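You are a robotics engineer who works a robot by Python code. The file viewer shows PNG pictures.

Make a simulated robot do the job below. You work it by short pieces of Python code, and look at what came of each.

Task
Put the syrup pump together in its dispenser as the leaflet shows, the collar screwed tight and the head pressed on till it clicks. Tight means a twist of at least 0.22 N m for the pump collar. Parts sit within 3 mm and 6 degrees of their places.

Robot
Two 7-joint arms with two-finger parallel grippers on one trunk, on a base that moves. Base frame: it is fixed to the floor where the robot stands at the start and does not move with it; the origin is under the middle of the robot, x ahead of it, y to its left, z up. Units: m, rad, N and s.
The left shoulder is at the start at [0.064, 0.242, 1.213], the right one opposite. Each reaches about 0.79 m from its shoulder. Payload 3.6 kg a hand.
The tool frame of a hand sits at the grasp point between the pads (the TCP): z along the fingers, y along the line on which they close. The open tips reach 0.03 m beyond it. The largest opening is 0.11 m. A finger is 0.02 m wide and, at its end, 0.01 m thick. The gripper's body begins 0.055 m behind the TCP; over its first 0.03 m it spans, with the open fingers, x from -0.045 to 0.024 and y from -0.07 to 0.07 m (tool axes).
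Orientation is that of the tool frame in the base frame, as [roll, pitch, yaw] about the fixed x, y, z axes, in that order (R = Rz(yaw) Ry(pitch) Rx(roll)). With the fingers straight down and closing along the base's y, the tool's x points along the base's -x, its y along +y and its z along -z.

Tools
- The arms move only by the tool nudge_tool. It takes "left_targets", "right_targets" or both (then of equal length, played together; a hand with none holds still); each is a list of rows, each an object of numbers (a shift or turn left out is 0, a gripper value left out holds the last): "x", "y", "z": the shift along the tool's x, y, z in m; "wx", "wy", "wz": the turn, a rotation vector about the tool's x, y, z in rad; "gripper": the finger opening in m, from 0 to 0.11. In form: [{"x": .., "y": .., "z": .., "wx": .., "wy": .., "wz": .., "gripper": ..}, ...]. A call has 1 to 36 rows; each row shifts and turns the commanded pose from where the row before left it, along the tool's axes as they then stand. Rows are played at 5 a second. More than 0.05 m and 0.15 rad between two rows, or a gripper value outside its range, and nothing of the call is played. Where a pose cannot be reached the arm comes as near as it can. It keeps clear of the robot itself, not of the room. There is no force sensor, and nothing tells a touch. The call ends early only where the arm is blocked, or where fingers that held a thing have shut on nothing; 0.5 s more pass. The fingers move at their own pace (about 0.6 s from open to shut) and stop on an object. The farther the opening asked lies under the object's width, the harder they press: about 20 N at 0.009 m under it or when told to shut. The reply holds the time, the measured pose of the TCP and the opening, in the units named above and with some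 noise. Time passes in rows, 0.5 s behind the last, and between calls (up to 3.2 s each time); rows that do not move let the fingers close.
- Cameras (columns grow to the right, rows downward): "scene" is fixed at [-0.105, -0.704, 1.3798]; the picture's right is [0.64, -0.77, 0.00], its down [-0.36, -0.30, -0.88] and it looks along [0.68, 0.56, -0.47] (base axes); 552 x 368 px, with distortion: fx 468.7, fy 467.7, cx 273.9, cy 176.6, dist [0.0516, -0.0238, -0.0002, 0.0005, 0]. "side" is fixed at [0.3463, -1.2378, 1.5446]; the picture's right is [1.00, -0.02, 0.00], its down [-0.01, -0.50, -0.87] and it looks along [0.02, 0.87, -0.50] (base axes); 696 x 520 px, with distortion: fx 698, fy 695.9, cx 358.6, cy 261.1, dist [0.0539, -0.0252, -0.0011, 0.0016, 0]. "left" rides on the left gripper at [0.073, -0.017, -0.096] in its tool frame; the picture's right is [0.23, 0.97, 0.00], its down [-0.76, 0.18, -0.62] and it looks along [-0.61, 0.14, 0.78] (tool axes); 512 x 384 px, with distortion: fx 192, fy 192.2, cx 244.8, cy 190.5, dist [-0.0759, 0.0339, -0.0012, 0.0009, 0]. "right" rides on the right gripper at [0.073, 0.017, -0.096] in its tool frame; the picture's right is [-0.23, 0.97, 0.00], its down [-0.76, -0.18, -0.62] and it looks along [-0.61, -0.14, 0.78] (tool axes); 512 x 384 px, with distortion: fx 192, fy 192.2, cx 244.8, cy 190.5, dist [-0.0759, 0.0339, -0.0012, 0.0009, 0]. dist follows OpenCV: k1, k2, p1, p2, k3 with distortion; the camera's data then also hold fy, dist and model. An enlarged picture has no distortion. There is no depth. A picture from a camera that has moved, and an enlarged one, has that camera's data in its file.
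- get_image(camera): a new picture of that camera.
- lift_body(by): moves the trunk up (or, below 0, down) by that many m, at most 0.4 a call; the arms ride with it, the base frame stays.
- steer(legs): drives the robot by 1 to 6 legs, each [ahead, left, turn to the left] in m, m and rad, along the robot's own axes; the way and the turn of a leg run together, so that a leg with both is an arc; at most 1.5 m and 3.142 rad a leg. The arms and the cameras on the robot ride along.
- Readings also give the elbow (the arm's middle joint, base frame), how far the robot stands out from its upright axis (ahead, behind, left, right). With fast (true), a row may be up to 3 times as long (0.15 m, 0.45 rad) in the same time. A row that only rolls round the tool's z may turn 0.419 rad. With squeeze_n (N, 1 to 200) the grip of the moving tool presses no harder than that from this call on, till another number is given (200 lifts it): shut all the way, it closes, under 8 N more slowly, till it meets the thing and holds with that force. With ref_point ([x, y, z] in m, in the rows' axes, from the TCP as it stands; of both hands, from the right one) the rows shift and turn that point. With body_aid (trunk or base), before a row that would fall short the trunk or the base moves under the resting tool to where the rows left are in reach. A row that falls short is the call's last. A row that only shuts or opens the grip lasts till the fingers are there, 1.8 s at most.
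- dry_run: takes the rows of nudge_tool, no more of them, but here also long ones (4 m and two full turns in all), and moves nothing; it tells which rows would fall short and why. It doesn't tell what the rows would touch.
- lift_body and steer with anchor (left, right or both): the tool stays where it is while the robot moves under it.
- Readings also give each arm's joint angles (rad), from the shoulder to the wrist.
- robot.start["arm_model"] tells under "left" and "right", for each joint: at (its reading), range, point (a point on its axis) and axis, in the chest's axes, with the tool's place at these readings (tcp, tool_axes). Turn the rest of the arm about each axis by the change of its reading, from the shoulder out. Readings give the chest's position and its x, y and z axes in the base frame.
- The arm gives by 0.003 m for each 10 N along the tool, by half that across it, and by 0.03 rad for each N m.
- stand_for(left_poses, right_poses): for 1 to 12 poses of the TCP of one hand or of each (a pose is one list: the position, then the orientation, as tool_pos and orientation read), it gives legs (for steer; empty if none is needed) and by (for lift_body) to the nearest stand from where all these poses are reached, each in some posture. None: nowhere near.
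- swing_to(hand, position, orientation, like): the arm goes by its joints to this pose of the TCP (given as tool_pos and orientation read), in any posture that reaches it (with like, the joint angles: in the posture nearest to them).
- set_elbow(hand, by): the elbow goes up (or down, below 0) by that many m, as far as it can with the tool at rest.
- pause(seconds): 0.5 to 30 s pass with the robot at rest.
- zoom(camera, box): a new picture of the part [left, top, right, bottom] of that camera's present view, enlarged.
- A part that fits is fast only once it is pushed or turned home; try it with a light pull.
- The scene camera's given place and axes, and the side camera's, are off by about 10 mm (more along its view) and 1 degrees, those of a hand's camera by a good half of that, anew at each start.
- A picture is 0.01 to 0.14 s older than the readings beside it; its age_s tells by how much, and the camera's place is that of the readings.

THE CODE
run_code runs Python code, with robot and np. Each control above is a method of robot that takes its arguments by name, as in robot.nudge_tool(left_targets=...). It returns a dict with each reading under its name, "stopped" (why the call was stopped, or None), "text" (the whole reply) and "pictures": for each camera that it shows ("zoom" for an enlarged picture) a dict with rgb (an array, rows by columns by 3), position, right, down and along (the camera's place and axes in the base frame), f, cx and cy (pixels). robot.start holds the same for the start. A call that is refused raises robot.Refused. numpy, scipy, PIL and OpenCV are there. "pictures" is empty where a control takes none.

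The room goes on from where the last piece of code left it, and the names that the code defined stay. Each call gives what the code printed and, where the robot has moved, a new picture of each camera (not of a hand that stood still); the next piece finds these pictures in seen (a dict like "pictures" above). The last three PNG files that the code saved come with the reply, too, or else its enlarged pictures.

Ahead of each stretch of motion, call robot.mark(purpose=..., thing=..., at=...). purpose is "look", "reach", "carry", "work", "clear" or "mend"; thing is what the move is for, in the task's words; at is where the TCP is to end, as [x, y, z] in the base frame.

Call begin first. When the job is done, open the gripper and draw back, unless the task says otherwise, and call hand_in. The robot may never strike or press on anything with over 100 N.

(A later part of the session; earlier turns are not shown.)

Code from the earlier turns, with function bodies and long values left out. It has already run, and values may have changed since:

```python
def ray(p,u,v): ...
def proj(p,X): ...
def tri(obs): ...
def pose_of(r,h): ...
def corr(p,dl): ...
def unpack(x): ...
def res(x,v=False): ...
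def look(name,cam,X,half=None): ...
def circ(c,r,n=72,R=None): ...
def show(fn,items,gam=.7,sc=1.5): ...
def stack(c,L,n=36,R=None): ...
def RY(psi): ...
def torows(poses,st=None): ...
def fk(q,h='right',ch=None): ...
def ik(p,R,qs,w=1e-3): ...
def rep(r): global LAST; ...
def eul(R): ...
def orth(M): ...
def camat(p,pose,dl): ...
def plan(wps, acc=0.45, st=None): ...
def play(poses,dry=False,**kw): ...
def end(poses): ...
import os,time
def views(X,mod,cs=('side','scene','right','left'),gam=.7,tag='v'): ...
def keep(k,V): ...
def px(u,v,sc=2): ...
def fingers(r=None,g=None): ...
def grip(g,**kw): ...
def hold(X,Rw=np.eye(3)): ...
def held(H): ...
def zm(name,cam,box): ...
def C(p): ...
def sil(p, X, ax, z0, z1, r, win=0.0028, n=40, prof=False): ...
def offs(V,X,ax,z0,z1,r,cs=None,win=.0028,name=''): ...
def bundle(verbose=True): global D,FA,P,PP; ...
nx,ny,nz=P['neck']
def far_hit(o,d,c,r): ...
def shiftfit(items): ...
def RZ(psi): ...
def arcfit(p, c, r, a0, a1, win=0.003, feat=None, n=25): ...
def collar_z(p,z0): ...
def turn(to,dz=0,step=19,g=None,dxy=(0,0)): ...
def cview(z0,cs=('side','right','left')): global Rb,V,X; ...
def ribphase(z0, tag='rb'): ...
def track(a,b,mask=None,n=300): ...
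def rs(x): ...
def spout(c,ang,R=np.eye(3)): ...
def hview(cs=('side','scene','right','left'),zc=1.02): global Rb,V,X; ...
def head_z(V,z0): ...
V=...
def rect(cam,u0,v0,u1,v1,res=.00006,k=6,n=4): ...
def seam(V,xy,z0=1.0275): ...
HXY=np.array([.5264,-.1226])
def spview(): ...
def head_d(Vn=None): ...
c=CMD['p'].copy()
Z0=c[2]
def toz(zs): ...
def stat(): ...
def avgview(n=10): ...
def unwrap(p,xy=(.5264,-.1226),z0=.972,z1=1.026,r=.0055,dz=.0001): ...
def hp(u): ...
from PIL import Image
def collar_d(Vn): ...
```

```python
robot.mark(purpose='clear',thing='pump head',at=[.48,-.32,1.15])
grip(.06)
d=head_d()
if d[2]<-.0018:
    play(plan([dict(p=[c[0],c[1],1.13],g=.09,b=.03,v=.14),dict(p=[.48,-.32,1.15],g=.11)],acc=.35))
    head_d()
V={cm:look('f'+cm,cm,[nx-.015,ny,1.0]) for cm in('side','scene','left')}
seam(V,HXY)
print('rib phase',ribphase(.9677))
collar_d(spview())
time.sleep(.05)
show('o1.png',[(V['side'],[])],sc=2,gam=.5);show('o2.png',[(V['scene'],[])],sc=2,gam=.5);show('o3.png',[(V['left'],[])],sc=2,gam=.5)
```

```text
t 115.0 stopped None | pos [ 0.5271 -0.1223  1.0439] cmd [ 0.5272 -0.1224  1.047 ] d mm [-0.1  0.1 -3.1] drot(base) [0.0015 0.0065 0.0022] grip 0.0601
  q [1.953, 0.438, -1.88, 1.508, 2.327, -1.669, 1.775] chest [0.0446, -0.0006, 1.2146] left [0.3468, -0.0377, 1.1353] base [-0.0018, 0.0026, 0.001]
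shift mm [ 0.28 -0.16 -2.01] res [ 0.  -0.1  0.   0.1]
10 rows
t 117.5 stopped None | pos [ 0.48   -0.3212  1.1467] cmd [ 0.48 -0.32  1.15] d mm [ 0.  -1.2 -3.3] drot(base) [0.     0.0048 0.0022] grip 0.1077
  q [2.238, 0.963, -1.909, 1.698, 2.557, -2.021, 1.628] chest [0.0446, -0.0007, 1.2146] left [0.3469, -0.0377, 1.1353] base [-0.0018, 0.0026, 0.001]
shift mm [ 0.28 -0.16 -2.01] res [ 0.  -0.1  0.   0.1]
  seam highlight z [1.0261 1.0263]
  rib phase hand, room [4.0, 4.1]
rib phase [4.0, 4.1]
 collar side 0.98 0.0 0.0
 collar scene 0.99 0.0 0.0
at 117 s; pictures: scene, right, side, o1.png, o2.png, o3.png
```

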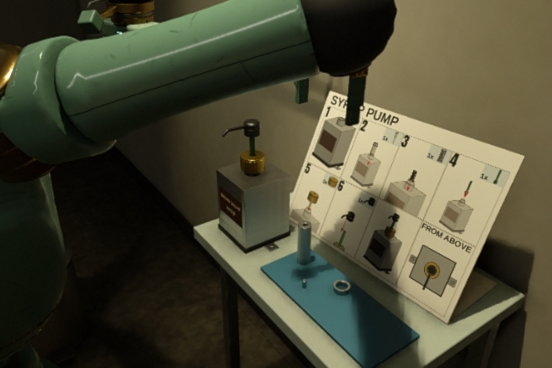

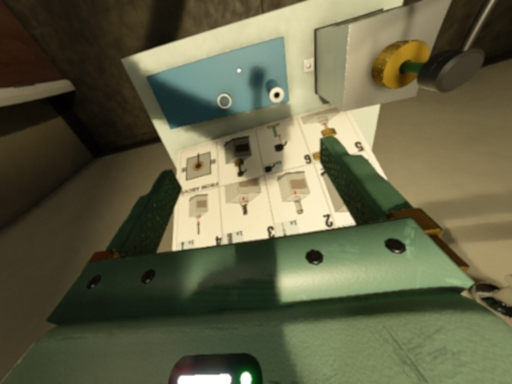

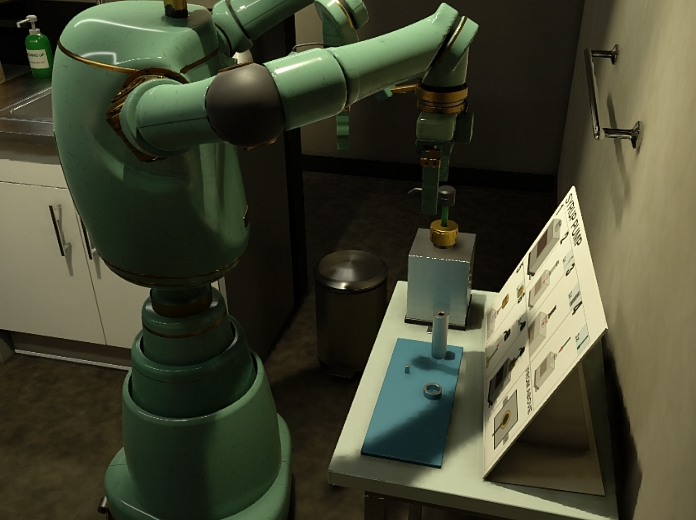

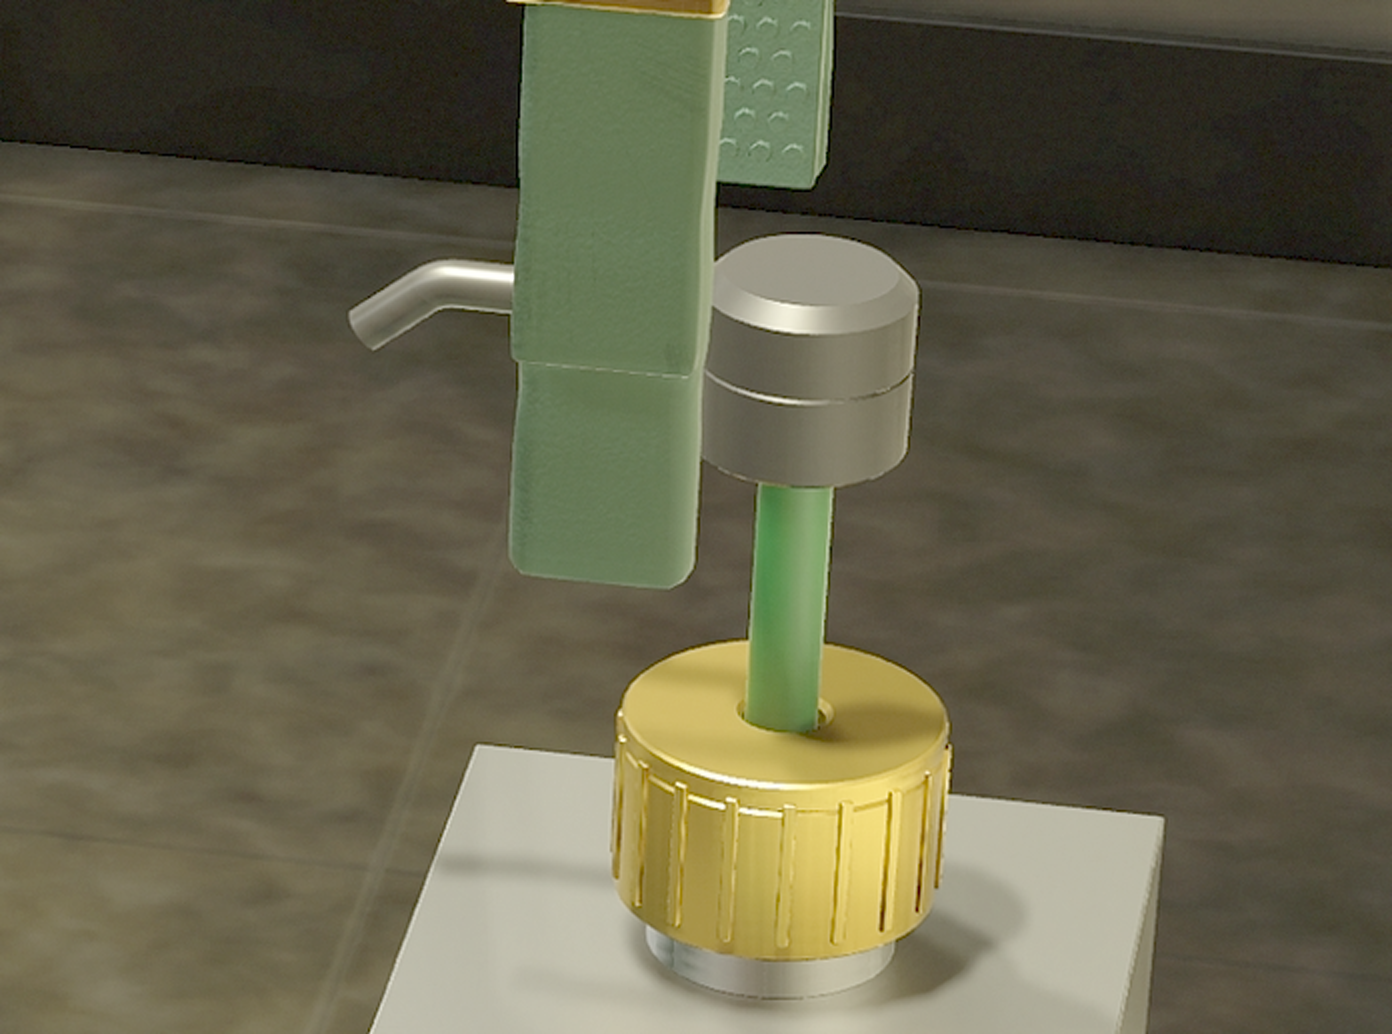

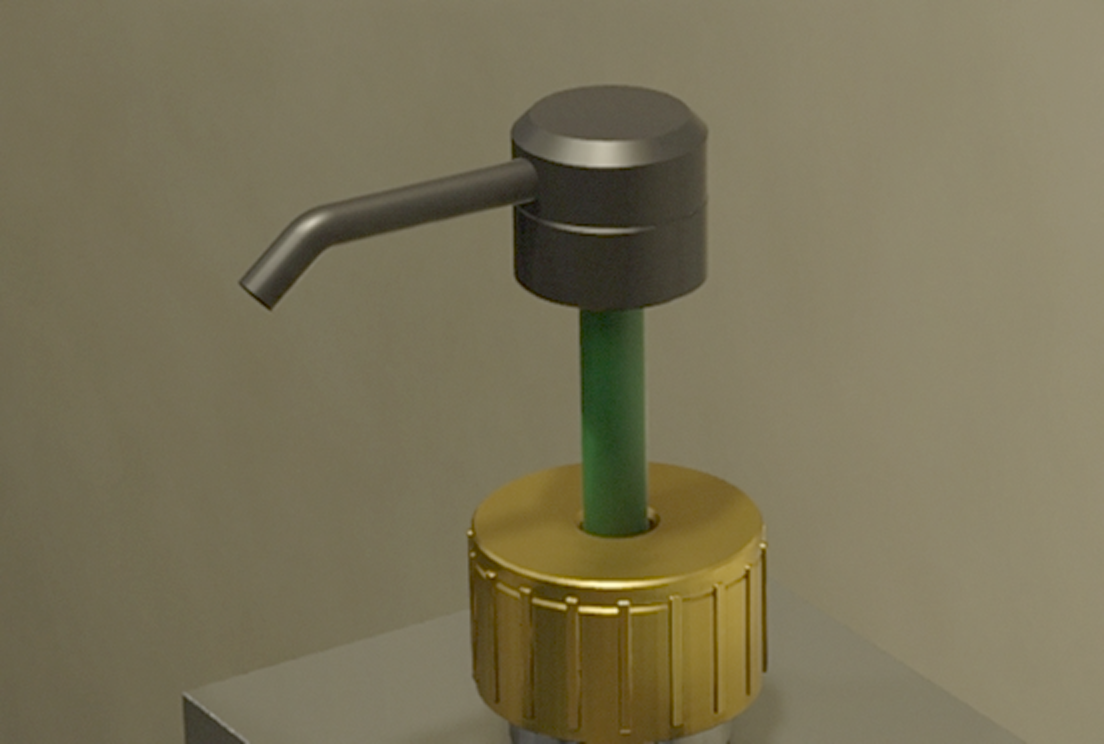

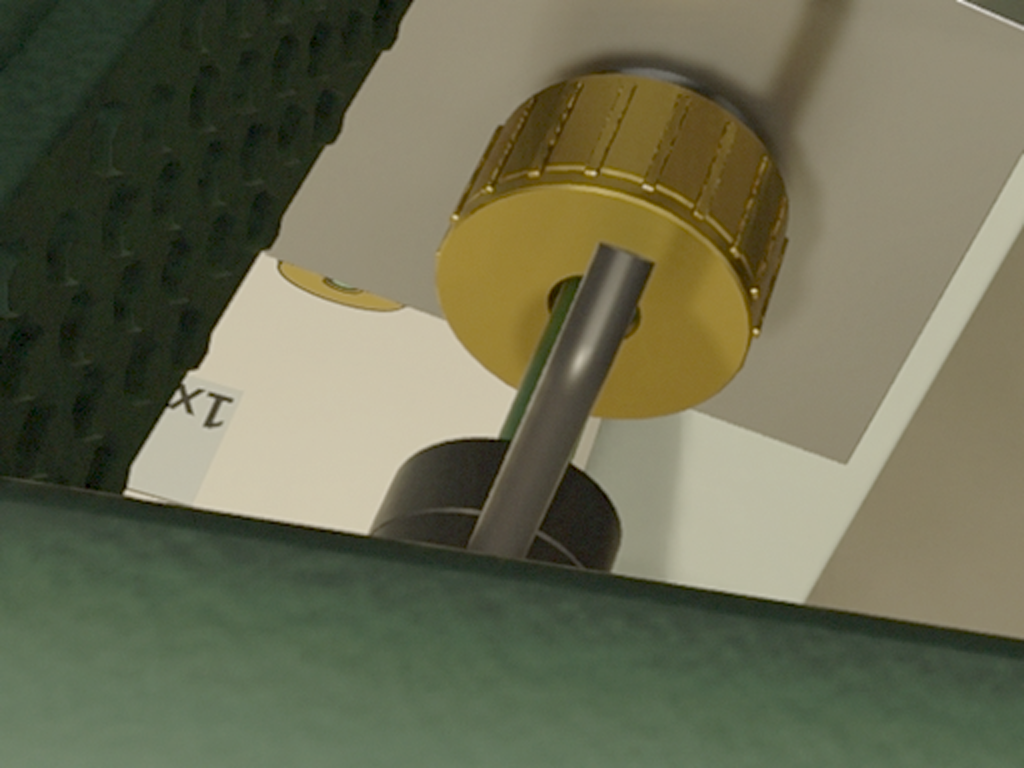

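```python
a=robot.zoom(camera='scene',box=[190,85,550,325])['pictures']['zoom']['rgb']
b=robot.zoom(camera='scene',box=[260,205,410,305])['pictures']['zoom']['rgb']
e=robot.zoom(camera='scene',box=[320,190,490,303])['pictures']['zoom']['rgb']
for n,im in(('o1.png',a),('o2.png',b),('o3.png',e)):
    Image.fromarray((255*(im/255)**.7).astype(np.uint8)).resize((im.shape[1]*2,im.shape[0]*2),Image.BICUBIC).save(n)
```

```text
at 117 s; pictures: o1.png, o2.png, o3.png
```

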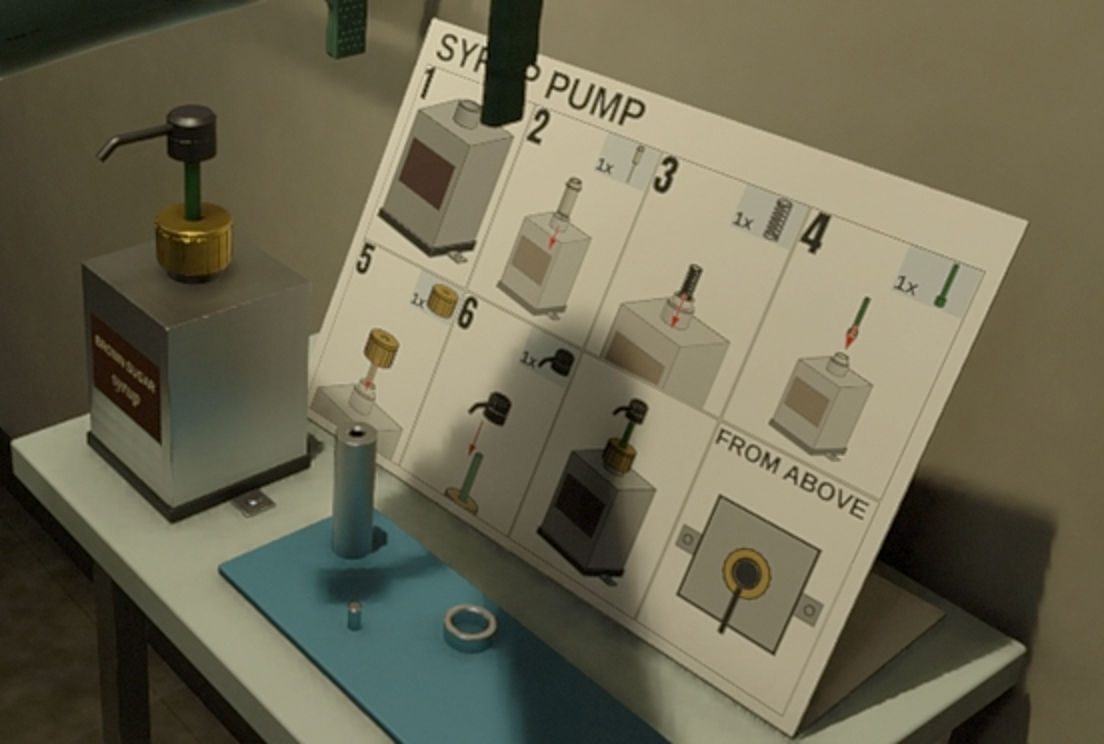

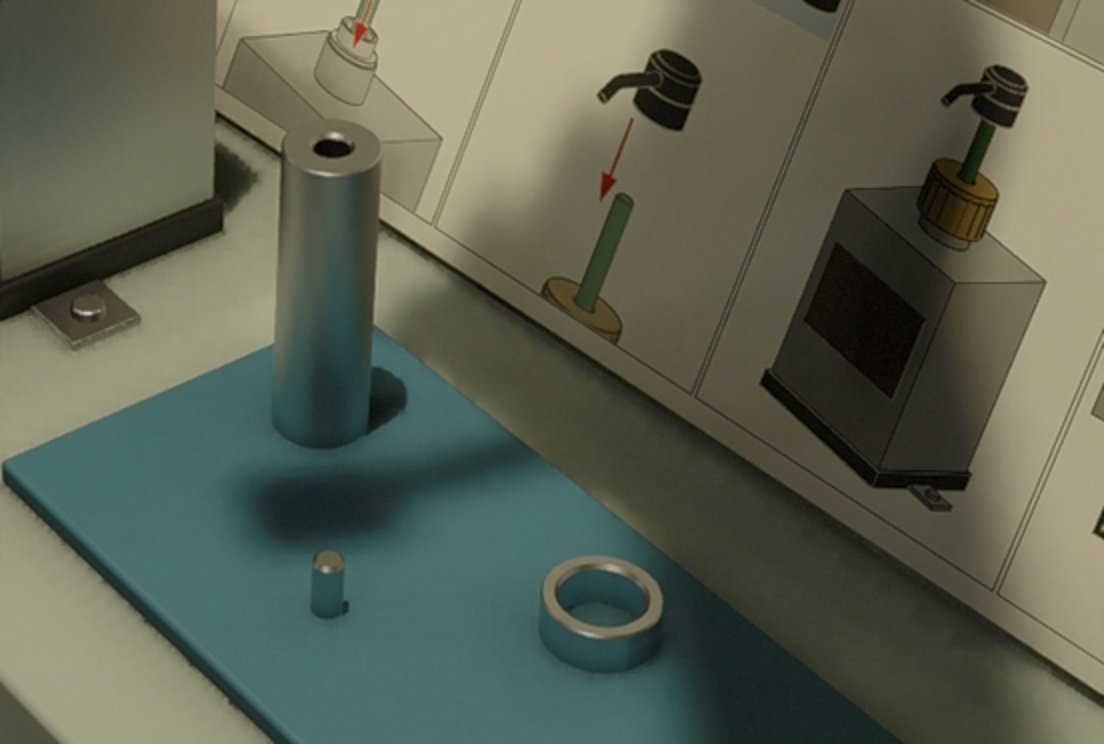

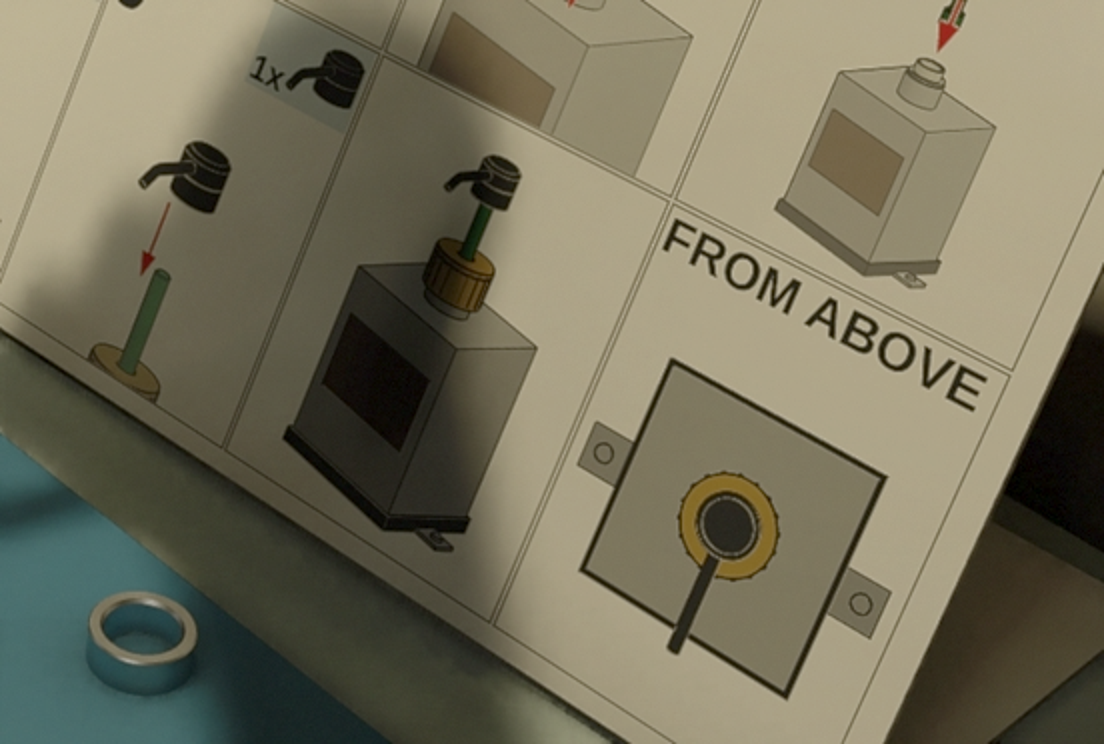

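Request:
hand_in()

```text
Handed in.
```

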